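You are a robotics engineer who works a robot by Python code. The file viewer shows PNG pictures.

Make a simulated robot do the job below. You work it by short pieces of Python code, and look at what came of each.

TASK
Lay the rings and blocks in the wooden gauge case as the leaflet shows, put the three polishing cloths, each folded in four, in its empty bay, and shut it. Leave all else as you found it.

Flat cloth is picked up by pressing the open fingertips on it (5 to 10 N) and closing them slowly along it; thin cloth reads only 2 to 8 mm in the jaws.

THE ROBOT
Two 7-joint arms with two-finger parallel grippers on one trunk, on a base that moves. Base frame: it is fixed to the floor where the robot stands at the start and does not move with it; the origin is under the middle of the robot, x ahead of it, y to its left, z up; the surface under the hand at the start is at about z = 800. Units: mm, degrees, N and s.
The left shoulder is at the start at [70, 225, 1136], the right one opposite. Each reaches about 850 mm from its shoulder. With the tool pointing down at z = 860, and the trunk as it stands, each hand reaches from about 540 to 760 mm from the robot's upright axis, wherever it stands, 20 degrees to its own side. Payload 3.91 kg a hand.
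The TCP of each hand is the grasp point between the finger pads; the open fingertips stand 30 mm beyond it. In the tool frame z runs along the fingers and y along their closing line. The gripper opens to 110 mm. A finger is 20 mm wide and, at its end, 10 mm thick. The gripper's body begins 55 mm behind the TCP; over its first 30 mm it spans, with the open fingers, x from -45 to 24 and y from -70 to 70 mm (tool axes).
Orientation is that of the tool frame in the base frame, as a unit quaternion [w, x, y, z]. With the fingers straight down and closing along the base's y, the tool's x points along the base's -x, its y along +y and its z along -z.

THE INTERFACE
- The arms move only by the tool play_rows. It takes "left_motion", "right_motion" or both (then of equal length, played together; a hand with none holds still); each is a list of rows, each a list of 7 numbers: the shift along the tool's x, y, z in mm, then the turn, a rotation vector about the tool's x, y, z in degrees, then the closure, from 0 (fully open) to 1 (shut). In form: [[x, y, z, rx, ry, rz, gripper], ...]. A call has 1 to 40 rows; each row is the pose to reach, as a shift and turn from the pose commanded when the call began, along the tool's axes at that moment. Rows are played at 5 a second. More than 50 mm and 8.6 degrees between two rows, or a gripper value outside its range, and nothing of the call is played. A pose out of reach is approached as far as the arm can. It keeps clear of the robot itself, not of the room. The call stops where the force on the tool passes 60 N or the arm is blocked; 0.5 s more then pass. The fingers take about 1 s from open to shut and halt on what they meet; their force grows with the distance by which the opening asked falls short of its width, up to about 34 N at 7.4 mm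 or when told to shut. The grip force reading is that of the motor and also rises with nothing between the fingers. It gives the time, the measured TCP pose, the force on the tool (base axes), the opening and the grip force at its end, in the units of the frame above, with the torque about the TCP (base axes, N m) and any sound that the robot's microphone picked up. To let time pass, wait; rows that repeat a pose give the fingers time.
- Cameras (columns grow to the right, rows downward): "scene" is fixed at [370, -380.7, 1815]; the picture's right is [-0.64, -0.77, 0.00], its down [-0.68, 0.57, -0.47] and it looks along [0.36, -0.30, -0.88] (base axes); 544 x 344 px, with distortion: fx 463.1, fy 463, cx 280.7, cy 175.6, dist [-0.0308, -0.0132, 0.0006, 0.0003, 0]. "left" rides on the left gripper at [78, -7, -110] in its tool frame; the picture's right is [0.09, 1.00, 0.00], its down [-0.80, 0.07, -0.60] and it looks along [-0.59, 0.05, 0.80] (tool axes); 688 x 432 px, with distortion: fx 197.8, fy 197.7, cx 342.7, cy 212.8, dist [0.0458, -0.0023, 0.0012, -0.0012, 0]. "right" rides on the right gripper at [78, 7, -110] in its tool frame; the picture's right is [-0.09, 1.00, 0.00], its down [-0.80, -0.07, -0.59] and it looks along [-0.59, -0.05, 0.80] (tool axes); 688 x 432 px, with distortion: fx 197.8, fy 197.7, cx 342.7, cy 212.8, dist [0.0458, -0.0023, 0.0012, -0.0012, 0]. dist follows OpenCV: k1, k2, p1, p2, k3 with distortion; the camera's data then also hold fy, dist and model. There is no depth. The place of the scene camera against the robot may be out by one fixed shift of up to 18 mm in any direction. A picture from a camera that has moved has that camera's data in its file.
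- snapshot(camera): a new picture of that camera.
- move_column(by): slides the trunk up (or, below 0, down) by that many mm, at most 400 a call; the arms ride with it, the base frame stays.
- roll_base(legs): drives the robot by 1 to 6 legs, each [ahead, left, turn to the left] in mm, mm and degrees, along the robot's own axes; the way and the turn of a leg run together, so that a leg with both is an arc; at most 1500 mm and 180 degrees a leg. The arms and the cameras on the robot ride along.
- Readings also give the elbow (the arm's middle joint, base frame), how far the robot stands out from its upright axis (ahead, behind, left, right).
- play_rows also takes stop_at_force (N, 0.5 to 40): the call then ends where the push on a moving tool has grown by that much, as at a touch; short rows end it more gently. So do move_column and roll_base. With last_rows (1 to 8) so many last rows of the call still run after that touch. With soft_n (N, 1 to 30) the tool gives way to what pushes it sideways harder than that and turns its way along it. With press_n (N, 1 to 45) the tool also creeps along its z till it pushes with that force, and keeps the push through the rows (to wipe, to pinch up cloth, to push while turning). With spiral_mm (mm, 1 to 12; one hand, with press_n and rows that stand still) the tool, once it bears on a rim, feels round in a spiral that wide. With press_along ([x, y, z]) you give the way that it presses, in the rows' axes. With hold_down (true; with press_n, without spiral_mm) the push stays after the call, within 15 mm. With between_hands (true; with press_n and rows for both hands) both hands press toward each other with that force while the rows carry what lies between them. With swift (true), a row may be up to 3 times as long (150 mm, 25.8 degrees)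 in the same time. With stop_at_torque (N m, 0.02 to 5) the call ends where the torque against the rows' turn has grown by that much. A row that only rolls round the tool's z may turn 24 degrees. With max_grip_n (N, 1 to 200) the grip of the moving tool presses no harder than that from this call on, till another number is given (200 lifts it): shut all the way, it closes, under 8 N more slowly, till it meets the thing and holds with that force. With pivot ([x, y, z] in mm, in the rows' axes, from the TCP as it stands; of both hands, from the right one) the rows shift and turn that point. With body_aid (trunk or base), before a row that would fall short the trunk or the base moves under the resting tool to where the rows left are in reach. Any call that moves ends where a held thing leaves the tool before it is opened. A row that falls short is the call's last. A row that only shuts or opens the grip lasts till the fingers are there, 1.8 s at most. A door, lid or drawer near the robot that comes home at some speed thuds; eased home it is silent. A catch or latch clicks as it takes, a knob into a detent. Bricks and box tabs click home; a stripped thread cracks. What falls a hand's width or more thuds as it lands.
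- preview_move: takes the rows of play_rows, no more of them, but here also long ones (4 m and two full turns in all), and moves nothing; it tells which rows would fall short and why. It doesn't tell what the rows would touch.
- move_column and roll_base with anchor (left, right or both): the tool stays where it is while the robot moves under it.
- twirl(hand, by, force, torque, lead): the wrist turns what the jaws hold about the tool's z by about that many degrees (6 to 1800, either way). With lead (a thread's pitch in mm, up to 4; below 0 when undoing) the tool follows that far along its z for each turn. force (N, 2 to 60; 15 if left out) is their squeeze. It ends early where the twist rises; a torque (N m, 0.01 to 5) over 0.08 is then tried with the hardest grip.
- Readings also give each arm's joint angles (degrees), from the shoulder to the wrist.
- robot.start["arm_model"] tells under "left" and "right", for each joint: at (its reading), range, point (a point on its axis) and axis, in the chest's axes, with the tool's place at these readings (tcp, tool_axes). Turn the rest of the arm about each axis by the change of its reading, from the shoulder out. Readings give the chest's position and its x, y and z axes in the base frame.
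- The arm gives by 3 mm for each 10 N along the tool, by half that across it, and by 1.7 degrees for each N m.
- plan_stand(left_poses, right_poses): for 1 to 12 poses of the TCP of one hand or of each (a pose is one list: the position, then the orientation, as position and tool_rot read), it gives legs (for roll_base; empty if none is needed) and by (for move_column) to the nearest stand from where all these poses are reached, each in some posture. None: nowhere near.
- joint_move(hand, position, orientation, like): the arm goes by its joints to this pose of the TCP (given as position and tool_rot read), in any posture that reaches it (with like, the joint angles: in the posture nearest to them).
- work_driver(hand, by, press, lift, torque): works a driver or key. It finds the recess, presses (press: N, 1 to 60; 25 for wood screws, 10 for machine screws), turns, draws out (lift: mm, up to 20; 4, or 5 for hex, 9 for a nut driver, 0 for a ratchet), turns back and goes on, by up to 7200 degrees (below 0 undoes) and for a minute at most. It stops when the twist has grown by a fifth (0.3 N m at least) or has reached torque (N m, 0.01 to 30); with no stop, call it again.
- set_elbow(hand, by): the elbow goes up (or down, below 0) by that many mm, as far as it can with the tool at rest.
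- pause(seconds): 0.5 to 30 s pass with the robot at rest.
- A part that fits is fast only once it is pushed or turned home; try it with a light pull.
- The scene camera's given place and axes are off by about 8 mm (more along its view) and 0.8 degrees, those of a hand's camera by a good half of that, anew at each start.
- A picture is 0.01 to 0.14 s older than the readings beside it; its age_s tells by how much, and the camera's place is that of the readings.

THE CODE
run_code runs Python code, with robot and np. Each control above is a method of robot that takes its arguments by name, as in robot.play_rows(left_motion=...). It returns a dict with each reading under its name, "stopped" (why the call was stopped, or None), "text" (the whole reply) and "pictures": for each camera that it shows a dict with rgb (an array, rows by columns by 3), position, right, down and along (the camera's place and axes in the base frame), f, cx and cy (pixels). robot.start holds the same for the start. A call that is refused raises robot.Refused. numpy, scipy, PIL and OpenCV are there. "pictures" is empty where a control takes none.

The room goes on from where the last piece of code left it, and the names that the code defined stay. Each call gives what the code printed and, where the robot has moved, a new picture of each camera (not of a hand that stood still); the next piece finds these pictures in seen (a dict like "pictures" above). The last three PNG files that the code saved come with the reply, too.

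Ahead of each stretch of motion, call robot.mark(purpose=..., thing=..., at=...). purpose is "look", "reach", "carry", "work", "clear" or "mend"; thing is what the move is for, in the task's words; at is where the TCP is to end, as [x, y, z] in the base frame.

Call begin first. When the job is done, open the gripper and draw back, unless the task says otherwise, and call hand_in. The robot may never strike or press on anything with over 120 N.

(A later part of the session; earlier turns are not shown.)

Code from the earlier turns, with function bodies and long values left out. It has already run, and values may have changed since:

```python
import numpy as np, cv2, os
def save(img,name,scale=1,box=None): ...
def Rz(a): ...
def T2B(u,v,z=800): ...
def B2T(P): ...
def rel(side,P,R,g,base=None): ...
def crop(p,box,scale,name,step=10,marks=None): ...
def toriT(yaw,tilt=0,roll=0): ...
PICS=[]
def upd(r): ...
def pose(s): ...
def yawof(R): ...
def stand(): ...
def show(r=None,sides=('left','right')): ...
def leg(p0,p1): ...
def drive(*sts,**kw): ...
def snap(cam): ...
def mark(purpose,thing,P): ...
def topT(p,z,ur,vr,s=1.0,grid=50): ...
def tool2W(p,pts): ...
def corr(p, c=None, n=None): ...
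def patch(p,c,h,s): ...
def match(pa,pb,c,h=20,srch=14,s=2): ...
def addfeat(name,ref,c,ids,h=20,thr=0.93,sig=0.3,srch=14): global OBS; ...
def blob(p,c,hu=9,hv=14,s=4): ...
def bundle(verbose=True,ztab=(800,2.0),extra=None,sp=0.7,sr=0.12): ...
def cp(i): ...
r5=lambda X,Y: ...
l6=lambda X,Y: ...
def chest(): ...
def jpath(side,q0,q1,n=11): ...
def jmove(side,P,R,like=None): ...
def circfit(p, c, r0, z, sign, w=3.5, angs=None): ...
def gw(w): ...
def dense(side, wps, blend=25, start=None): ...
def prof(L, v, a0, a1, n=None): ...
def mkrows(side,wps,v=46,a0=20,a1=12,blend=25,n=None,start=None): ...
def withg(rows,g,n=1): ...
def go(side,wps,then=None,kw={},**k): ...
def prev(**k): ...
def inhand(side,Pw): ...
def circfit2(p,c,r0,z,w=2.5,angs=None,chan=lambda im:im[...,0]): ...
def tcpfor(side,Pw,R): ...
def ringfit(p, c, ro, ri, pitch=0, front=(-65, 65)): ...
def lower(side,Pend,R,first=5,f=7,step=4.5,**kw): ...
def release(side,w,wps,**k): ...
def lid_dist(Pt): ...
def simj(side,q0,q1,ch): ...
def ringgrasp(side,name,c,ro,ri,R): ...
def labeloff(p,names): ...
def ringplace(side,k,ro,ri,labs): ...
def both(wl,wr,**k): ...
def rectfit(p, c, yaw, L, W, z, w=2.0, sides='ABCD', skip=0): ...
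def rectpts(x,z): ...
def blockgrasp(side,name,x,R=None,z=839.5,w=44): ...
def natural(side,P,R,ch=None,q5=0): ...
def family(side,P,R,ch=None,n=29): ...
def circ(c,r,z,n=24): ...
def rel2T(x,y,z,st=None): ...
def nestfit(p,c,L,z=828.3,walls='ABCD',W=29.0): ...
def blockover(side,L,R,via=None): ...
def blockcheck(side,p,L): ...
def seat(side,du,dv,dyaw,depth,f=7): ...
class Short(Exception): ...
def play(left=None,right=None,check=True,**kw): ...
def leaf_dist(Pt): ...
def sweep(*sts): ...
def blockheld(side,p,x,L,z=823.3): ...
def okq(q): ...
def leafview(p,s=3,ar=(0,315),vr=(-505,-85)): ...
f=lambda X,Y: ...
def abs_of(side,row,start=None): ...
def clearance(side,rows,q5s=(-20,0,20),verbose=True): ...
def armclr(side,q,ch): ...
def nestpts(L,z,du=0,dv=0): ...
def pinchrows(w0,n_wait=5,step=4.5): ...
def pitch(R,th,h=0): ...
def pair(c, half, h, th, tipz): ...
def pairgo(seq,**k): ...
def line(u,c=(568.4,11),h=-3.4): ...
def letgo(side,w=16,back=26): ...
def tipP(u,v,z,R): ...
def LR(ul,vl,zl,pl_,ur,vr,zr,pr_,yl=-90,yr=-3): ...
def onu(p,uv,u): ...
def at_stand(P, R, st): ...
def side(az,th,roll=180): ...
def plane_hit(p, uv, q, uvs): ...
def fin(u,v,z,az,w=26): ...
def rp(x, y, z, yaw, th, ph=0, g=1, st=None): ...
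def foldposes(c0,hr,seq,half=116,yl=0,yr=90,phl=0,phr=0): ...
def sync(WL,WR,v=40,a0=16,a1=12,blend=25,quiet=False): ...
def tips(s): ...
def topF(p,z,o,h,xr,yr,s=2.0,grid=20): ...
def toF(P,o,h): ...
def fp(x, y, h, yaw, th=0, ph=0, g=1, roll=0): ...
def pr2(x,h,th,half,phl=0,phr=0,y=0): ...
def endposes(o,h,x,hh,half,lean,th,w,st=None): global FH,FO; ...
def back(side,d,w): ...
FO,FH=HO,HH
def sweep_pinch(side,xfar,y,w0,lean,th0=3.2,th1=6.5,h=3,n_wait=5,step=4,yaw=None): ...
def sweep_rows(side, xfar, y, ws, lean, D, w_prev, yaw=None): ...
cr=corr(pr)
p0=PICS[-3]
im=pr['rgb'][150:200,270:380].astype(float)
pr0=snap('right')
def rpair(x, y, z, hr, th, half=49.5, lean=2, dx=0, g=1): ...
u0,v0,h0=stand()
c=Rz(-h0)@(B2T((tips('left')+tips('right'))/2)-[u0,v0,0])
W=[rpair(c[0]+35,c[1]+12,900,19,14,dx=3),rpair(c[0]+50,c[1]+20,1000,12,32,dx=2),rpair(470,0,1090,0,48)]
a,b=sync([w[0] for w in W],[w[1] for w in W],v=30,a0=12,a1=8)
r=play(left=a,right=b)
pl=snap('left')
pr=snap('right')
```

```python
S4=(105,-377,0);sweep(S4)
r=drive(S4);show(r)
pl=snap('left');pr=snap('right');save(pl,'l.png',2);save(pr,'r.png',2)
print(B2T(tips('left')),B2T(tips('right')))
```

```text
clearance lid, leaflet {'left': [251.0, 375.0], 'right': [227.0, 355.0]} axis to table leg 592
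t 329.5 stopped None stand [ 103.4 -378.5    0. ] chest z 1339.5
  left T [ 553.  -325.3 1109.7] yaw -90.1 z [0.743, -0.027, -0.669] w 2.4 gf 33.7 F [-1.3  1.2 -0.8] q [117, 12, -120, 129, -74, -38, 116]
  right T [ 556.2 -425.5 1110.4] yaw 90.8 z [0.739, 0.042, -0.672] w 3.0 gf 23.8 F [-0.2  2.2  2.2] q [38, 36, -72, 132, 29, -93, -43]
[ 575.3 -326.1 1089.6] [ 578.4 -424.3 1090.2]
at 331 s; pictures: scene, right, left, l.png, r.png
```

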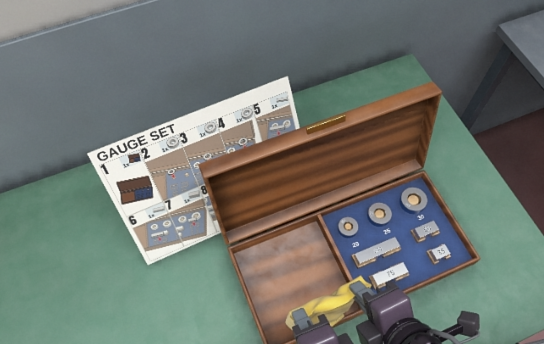

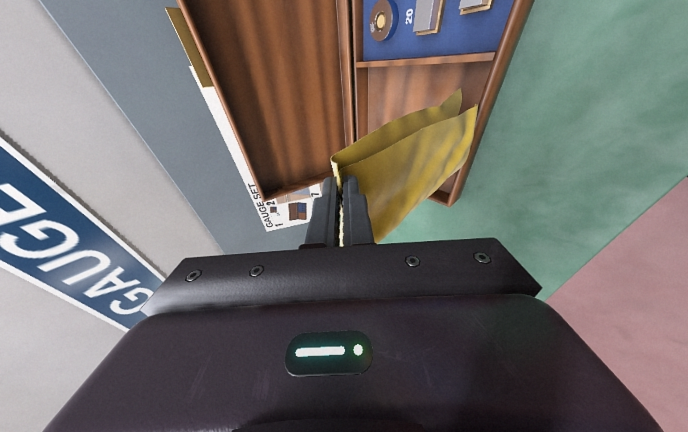

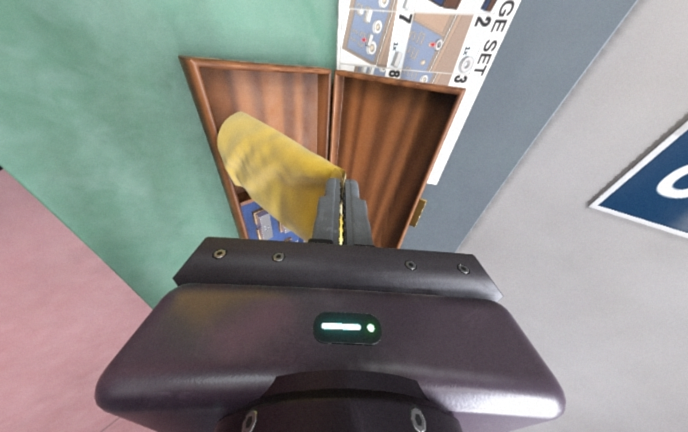

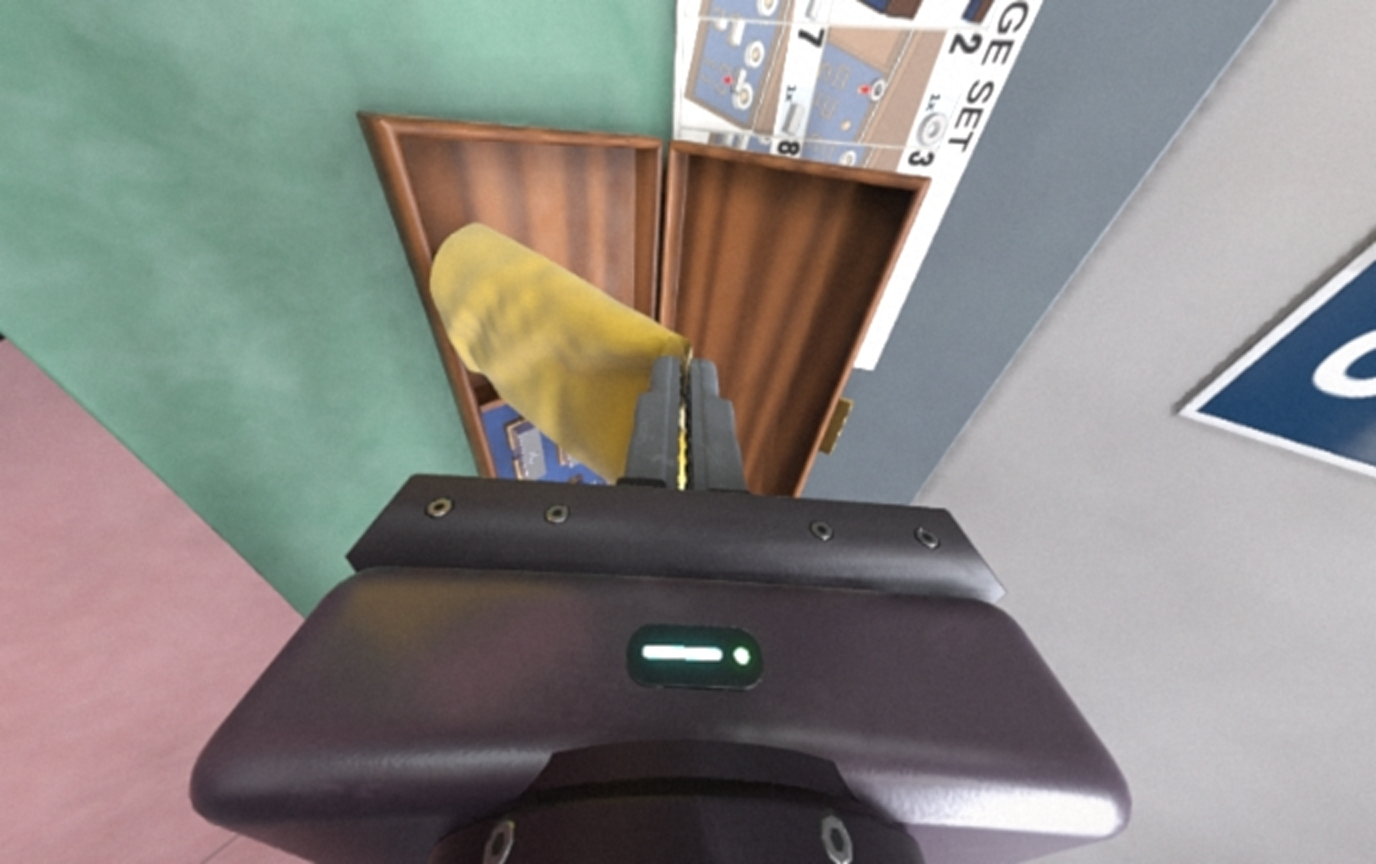

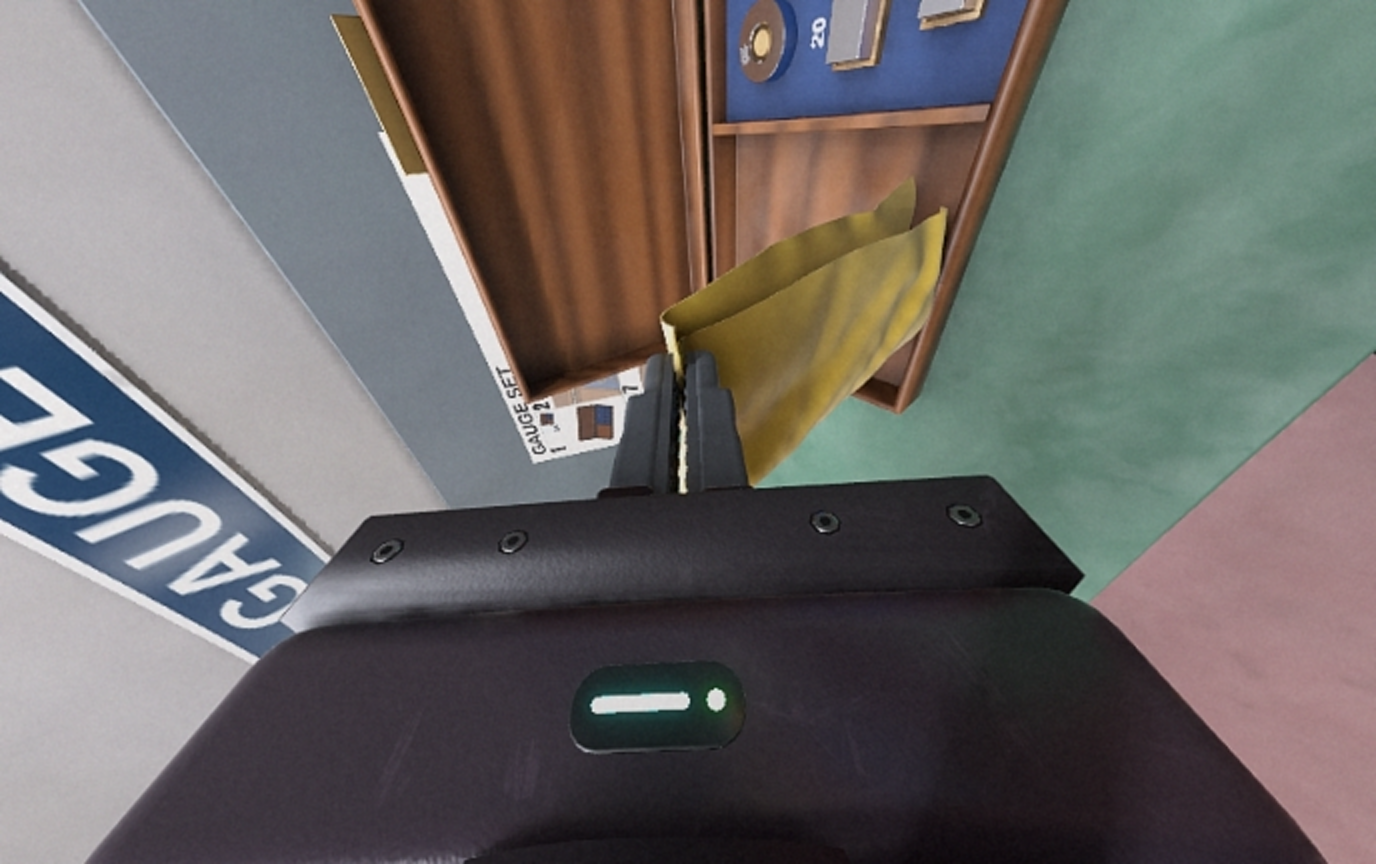

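```python
def bay(u,z,th,v=-376,half=49.5,lean=2,dx=0,g=1):
    out=[]
    for sg in (1,-1):
        R=pitch(pitch(toriT(-90*sg),sg*lean,-90),th,0);out.append((tipP(u-sg*dx/2,v+sg*half,z,R),R,g))
    return out
W=[bay(522,1082,46),bay(520,1054,42),bay(590,1042,42),bay(660,985,37),bay(720,928,32),bay(765,894,28)]
mark('carry','yellow polishing cloth',W[-1][0][0])
a,b=sync([w[0] for w in W],[w[1] for w in W],v=22,a0=10,a1=8,blend=16)
r=play(left=a,right=b);show(r)
pl=snap('left');pr=snap('right');save(pl,'l.png',2);save(pr,'r.png',2)
```

```text
rows 19 tips apart 98..99 end 99
t 335.2 stopped None stand [ 103.3 -378.5    0. ] chest z 1339.8
  | left joints allow a turn about the tool's z of: [160.0, -140.0]
  | right joints allow a turn about the tool's z of: [20.0, -160.0]
  left T [ 751.  -324.8  919.4] yaw -89.9 z [0.469, -0.035, -0.883] w 2.4 gf 33.6 F [-2.1 -0.4 -1.1] q [87, 8, -125, 64, -41, -12, 60]
  right T [ 751.  -424.3  920.2] yaw 90.0 z [0.47, 0.036, -0.882] w 3.0 gf 23.9 F [-0.6  1.7  0.6] q [26, -5, -24, 69, 9, -68, -74]
at 335 s; pictures: scene, right, left, l.png, r.png
```

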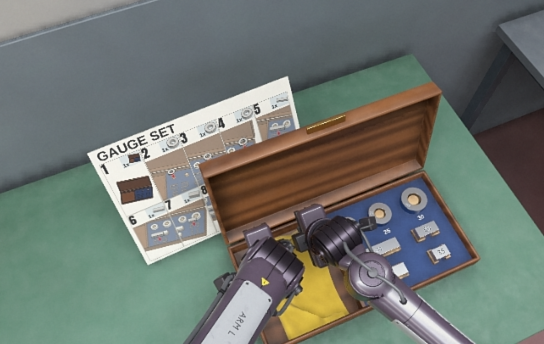

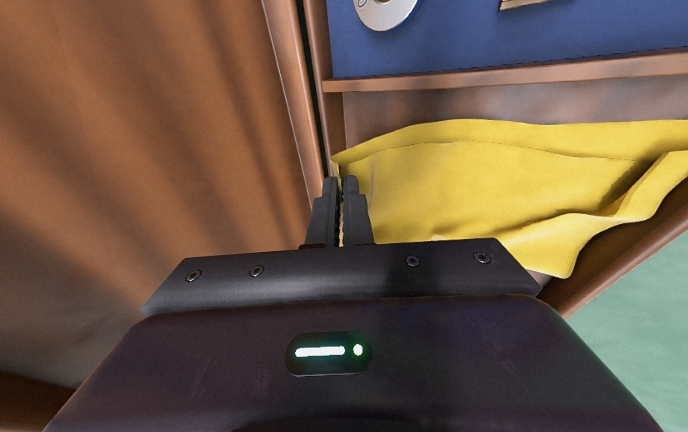

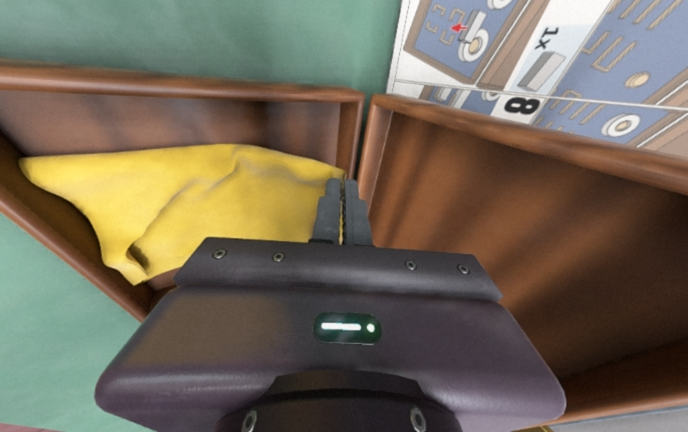

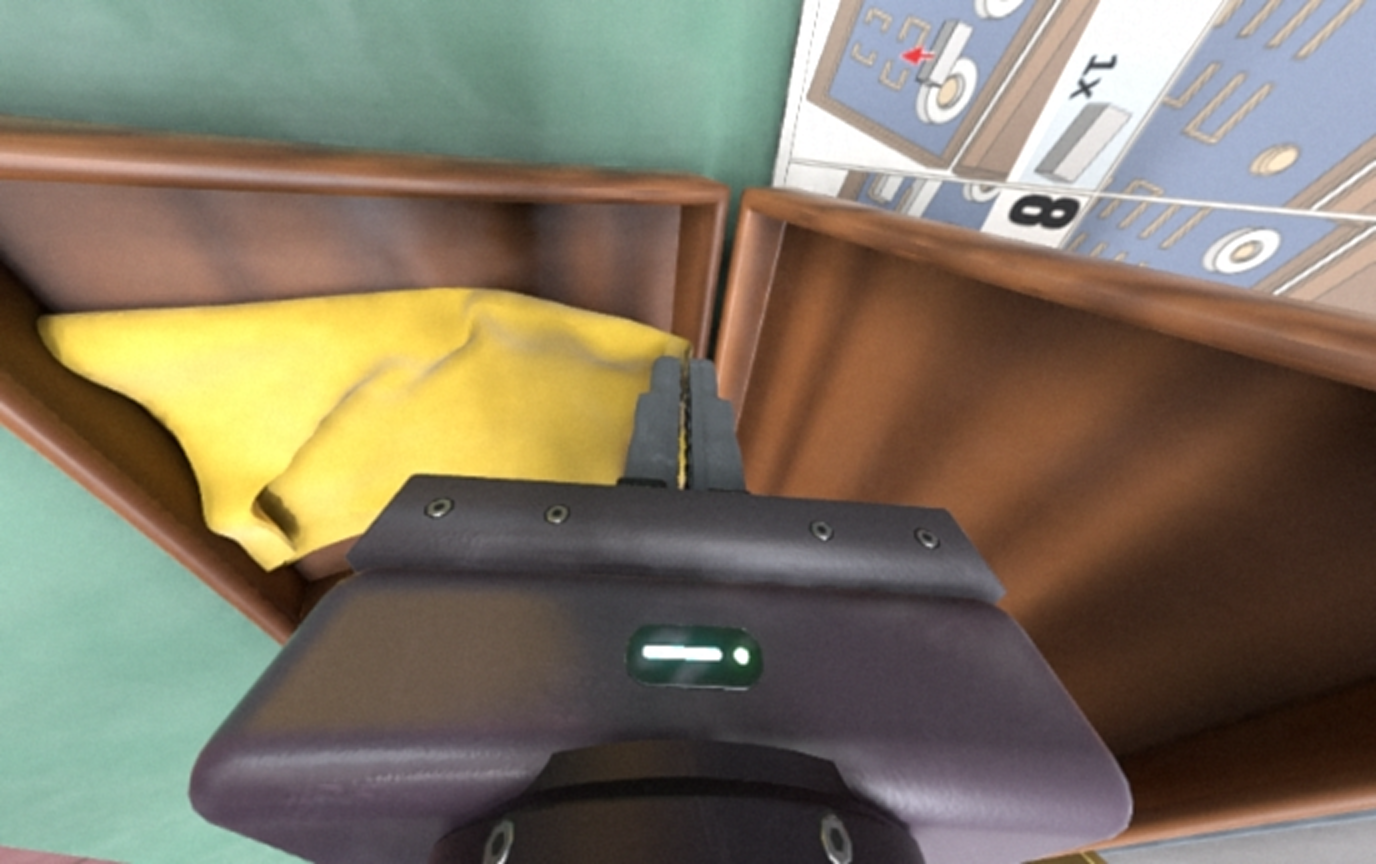

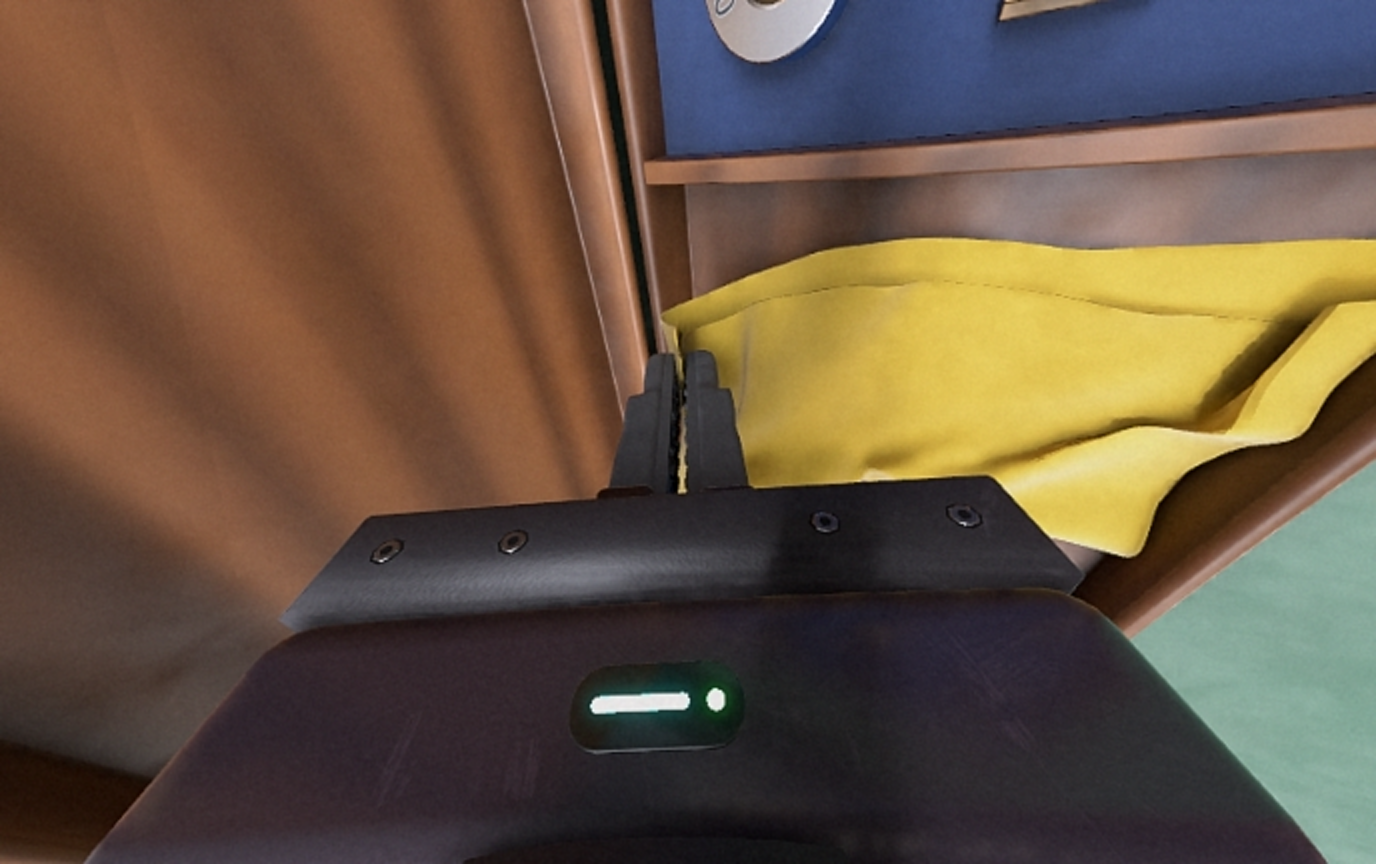

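```python
ps=snap('scene');cl=corr(pl);cr=corr(pr);cs=corr(ps)
save(np.hstack([topT(cl,811,(570,820),(-490,-265),2.6,20),topT(cr,811,(570,820),(-490,-265),2.6,20)]),'a.png');crop(ps,(230,220,380,344),6,'b.png')
```

```text
at 335 s; pictures: a.png, b.png
```

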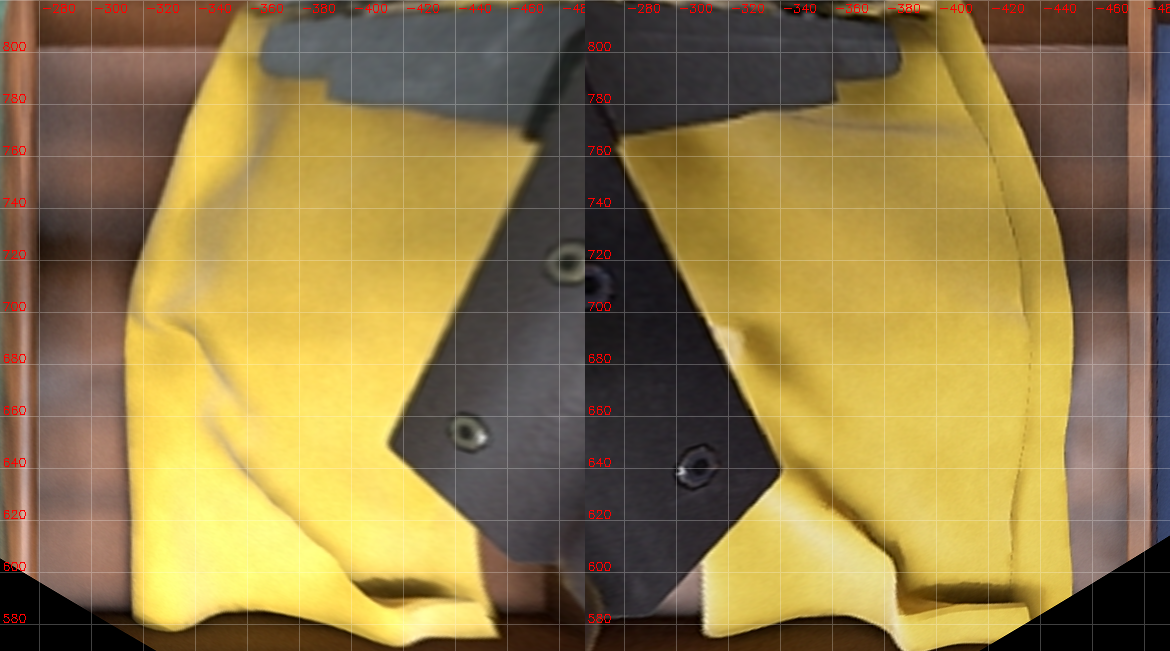

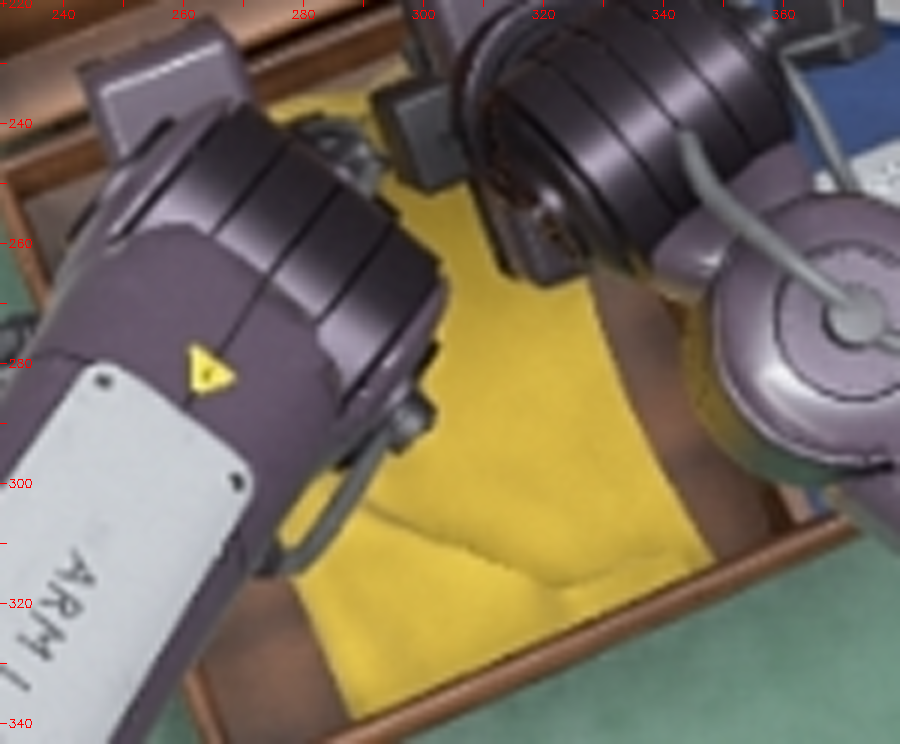

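```python
W=[bay(796,895,28)]
a,b=sync([w[0] for w in W],[w[1] for w in W],v=14,a0=8,a1=6,blend=8)
W2=[bay(796,895,28),bay(785,884,27),bay(740,890,23),bay(700,880,18)]
mark('work','yellow polishing cloth',W2[-1][0][0])
a,b=sync([w[0] for w in W2],[w[1] for w in W2],v=16,a0=8,a1=6,blend=6)
r=play(left=a,right=b);show(r)
pl=snap('left');pr=snap('right');save(pl,'l.png',2);save(pr,'r.png',2)
cl=corr(pl);cr=corr(pr)
save(np.hstack([topT(cl,811,(570,820),(-490,-265),2.6,20),topT(cr,811,(570,820),(-490,-265),2.6,20)]),'a.png')
```

```text
rows 4 tips apart 97..99 end 99
rows 10 tips apart 97..99 end 99
t 337.7 stopped None stand [ 103.3 -378.5    0. ] chest z 1338.9
  | left joints allow a turn about the tool's z of: [160.0, -150.0]
  | right joints allow a turn about the tool's z of: [30.0, -160.0]
  left T [ 690.8 -325.1  909.2] yaw -90.1 z [0.305, -0.036, -0.952] w 2.4 gf 34.0 F [ 0.2 -1.2 -1.2] q [84, 12, -117, 71, -51, -11, 60]
  right T [ 691.2 -427.3  908.7] yaw 89.9 z [0.309, 0.034, -0.951] w 3.0 gf 23.6 F [-0.9  1.2  3.4] q [20, -4, -24, 77, 8, -80, -73]
at 338 s; pictures: scene, right, left, l.png, r.png, a.png
```

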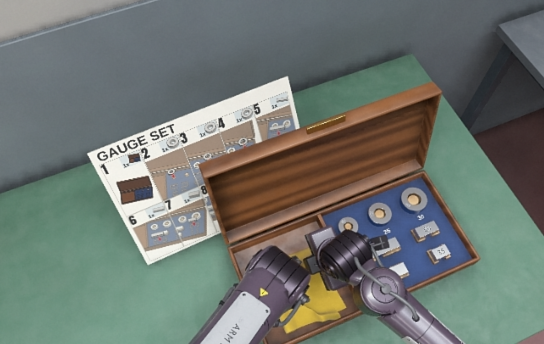

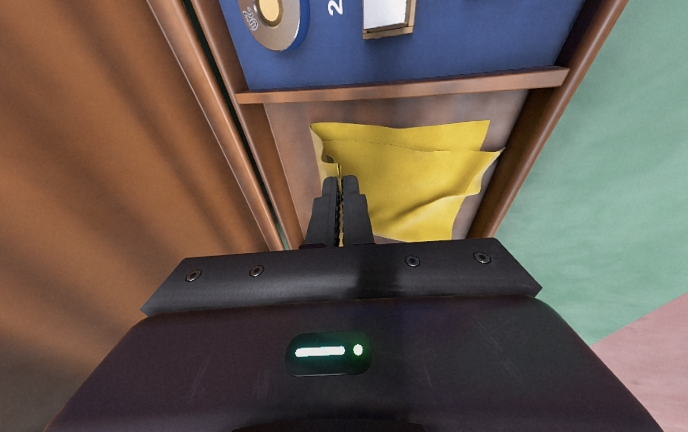

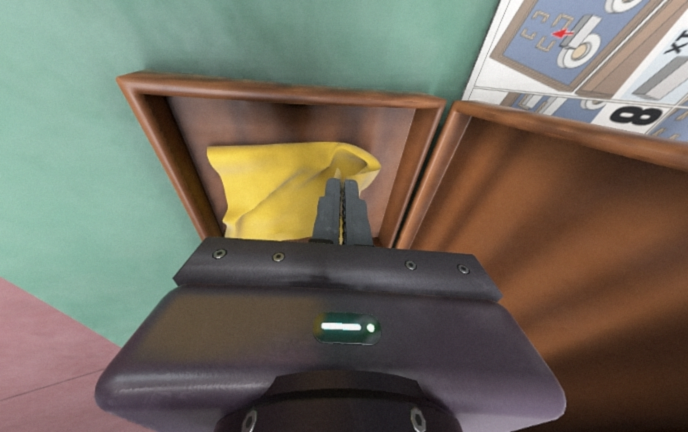

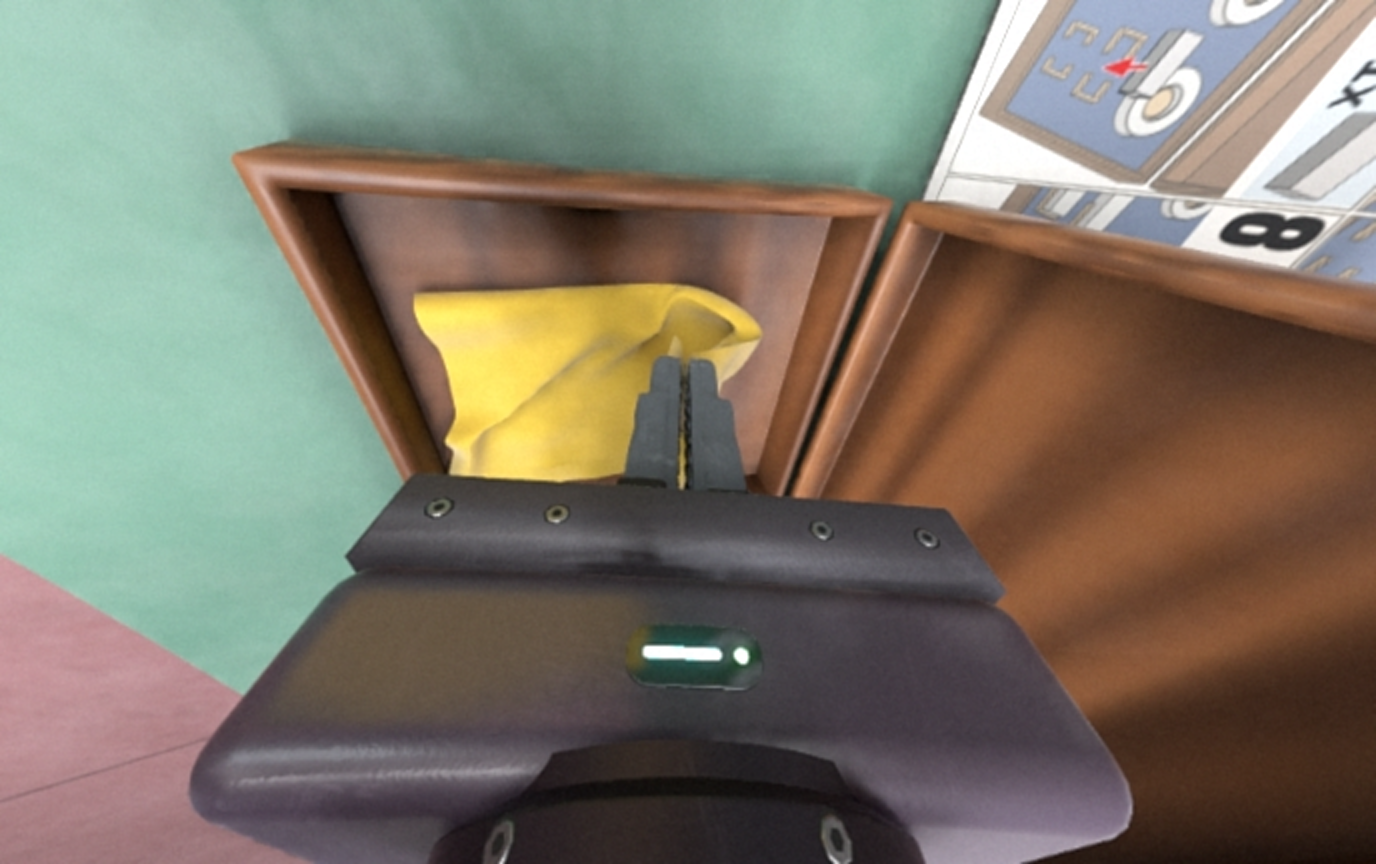

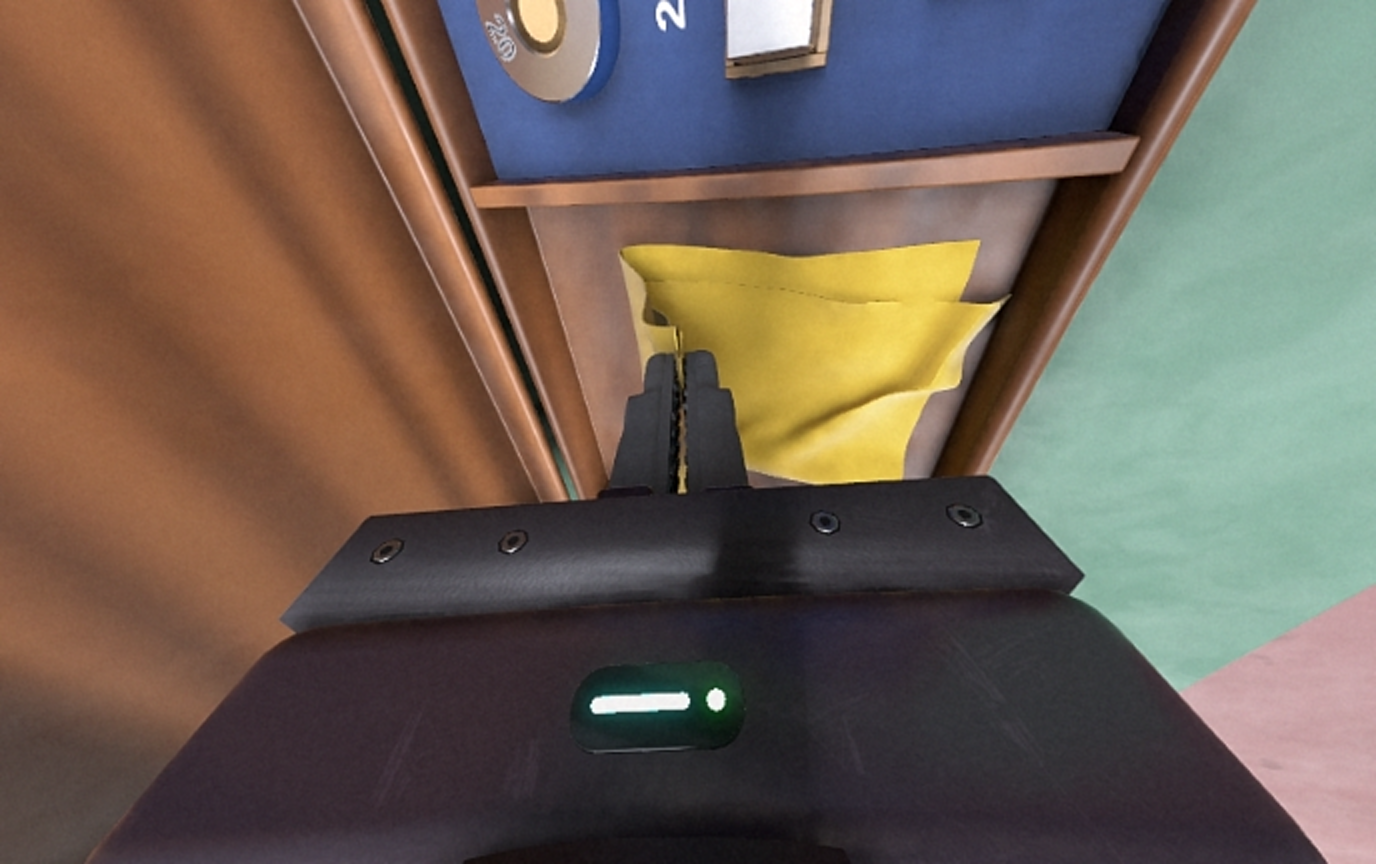

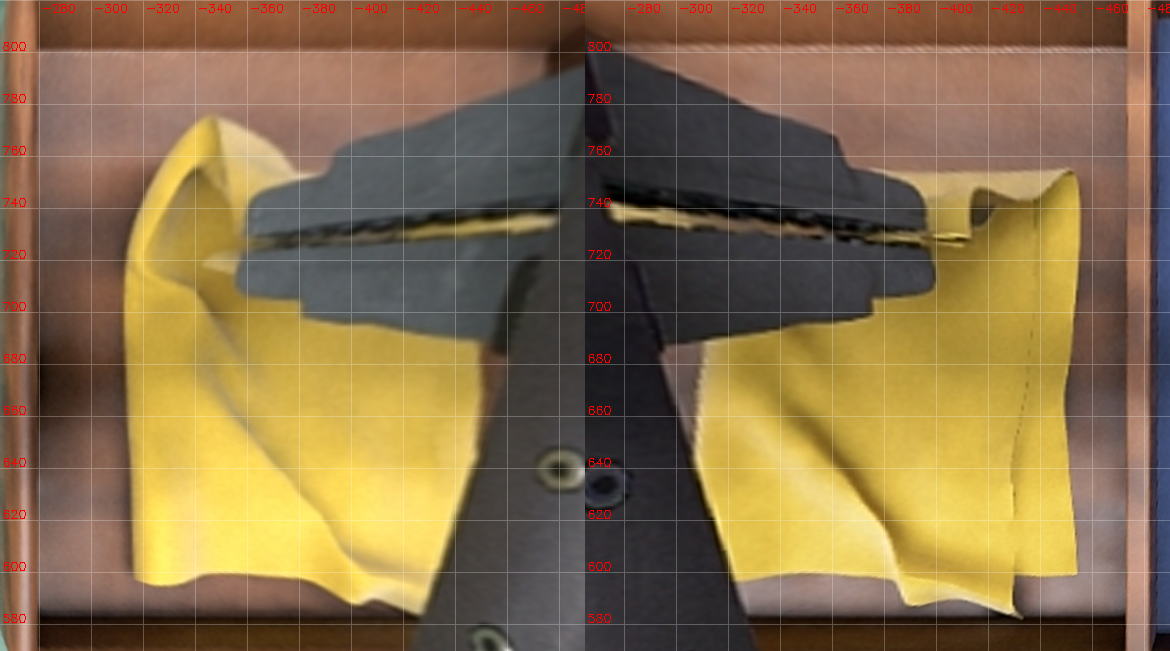

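```python
W=[bay(665,853,12,v=-377,dx=-3),bay(644,828,5,v=-378,dx=-4),bay(640,818,0,v=-378,dx=-4)]
mark('work','yellow polishing cloth',W[-1][0][0])
a,b=sync([w[0] for w in W],[w[1] for w in W],v=16,a0=8,a1=5,blend=8)
r=play(left=a,right=b);show(r)
pl0=snap('left');pr0=snap('right')
mark('clear','yellow polishing cloth',T2B(625,-330,900))
rl=[];rr=[];wl=3
for w in (12,20,28,36,40,40):
    L_,R_=bay(640-(wl-3)/2,818,0,v=-378,dx=-4);rl.append(rel('left',L_[0],L_[1],gw(w)));rr.append(rel('right',R_[0],R_[1],gw(w)));wl=w
r=play(left=rl,right=rr);show(r)
pl=snap('left');pr=snap('right')
save(np.hstack([pl0['rgb'][100:250,240:470],pr0['rgb'][100:250,210:440]]),'a.png',3);save(np.hstack([pl['rgb'][100:250,240:470],pr['rgb'][100:250,210:440]]),'b.png',3)
```

```text
rows 9 tips apart 99..100 end 99
t 340.5 stopped None stand [ 103.3 -378.5    0. ] chest z 1341.3
  | left joints allow a turn about the tool's z of: [160.0, -140.0]
  | right joints allow a turn about the tool's z of: [0.0, -150.0]
  left T [ 642.2 -327.7  848.4] yaw -89.9 z [0.001, -0.036, -0.999] w 2.7 gf 33.9 F [ 0.6 -0.   1.6] q [77, 5, -118, 55, -56, 6, 55]
  right T [ 637.7 -428.4  848.2] yaw 90.0 z [-0.004, 0.035, -0.999] w 3.0 gf 24.0 F [-0.3  0.5  2.1] q [20, -9, -17, 67, 4, -88, -75]
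t 342.0 stopped None stand [ 103.3 -378.6    0. ] chest z 1341.2
  | left joints allow a turn about the tool's z of: [160.0, -140.0]
  | right joints allow a turn about the tool's z of: [20.0, -150.0]
  left T [ 623.2 -327.1  847.2] yaw -89.7 z [0.0, -0.037, -0.999] w 39.9 gf 0.0 F [ 0.8 -0.5 -1.4] q [77, 8, -118, 61, -56, 3, 57]
  right T [ 619.5 -429.   847.9] yaw 90.0 z [0.001, 0.032, -0.999] w 40.5 gf 0.1 F [-0.   1.4  2.8] q [16, -8, -19, 72, 4, -89, -74]
at 342 s; pictures: scene, right, left, a.png, b.png
```

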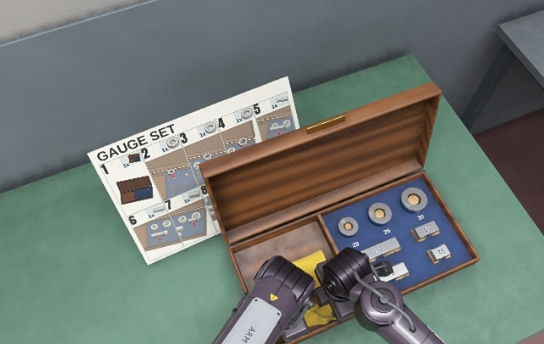

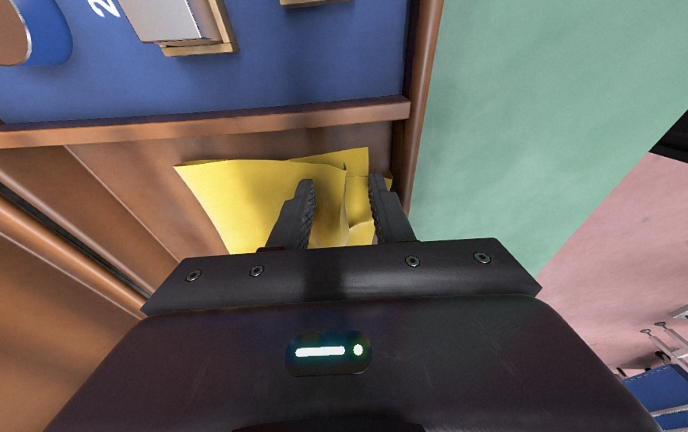

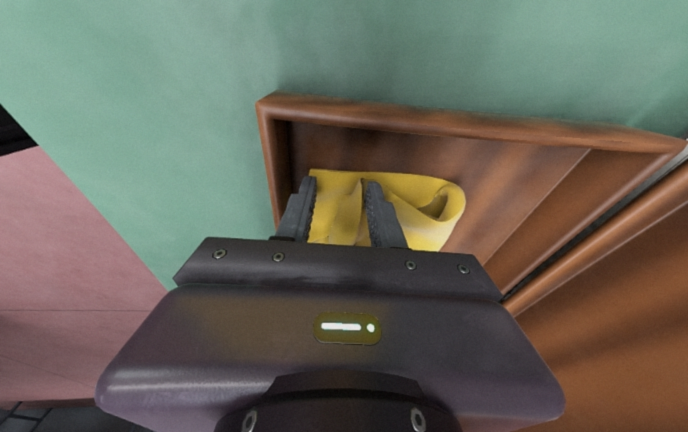

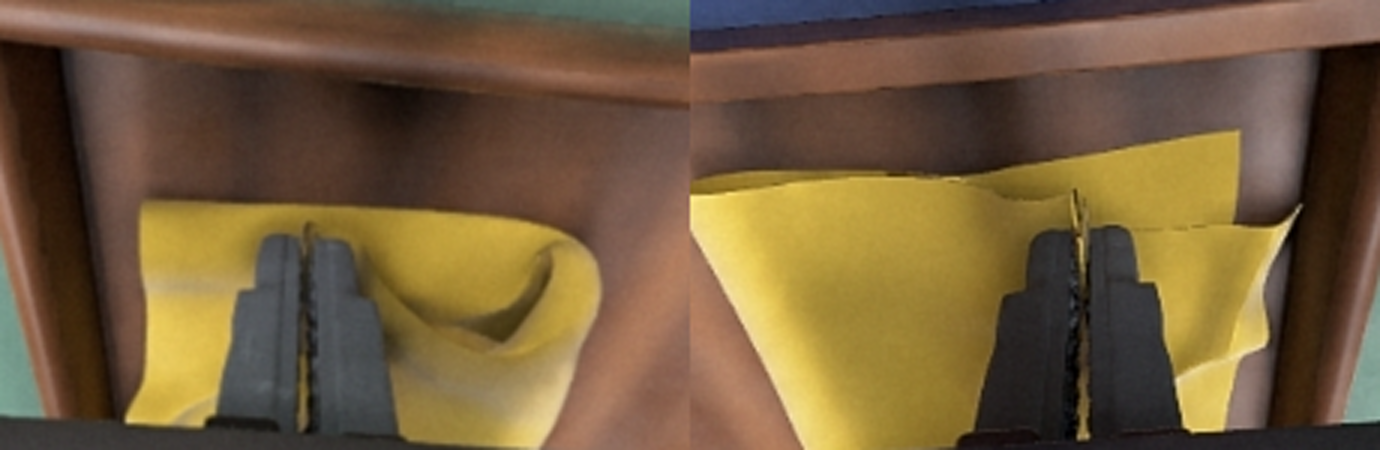

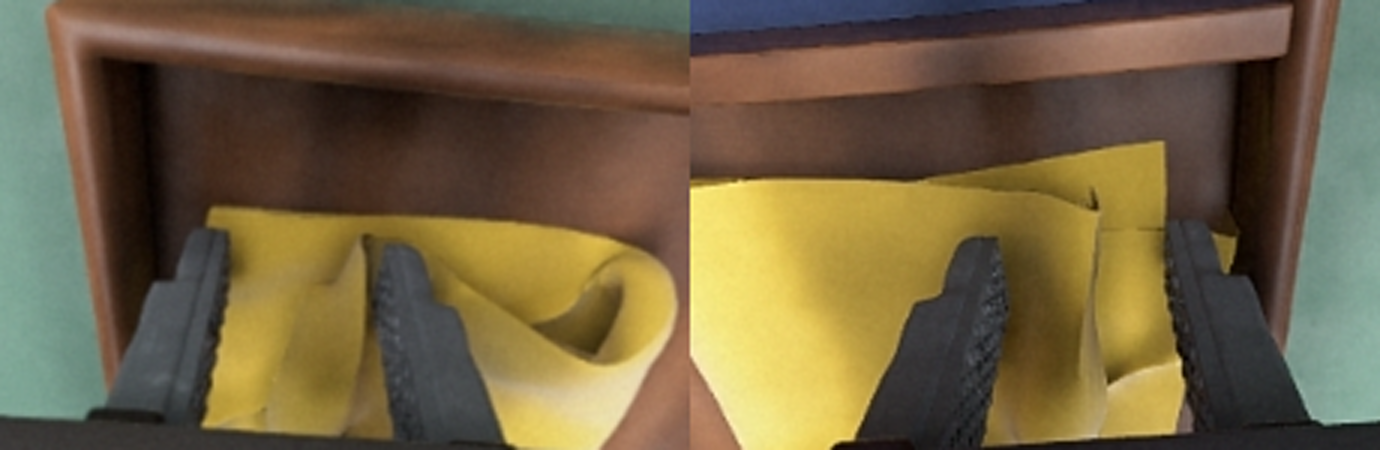

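```python
W=[bay(620,850,0,v=-378,dx=-4,g=gw(40)),bay(630,890,4,v=-378,half=56,g=gw(40))]
a,b=sync([w[0] for w in W],[w[1] for w in W],v=25,a0=10,a1=8,blend=8)
r=play(left=a,right=b);show(r)
pl=snap('left');pr=snap('right');cl=corr(pl);cr=corr(pr)
crop(pl,(270,120,470,250),6,'a.png');crop(pr,(220,110,420,250),6,'b.png')
save(np.hstack([topT(cl,813,(570,820),(-490,-265),2.6,20),topT(cr,813,(570,820),(-490,-265),2.6,20)]),'c.png')
```

```text
rows 5 tips apart 99..112 end 112
t 343.6 stopped None stand [ 103.3 -378.6    0. ] chest z 1338.5
  | left joints allow a turn about the tool's z of: [160.0, -130.0]
  | right joints allow a turn about the tool's z of: [60.0, -60.0]
  left T [ 627.9 -321.3  920.5] yaw -90.3 z [0.068, -0.033, -0.997] w 39.9 gf 0.0 F [-0.6 -1.9 -1.5] q [86, 14, -115, 76, -60, 0, 63]
  right T [ 627.5 -435.4  919.8] yaw 90.1 z [0.075, 0.039, -0.996] w 40.5 gf 0.1 F [-0.9  1.6  1.8] q [16, -6, -20, 85, 4, -97, -73]
at 344 s; pictures: scene, right, left, a.png, b.png, c.png
```

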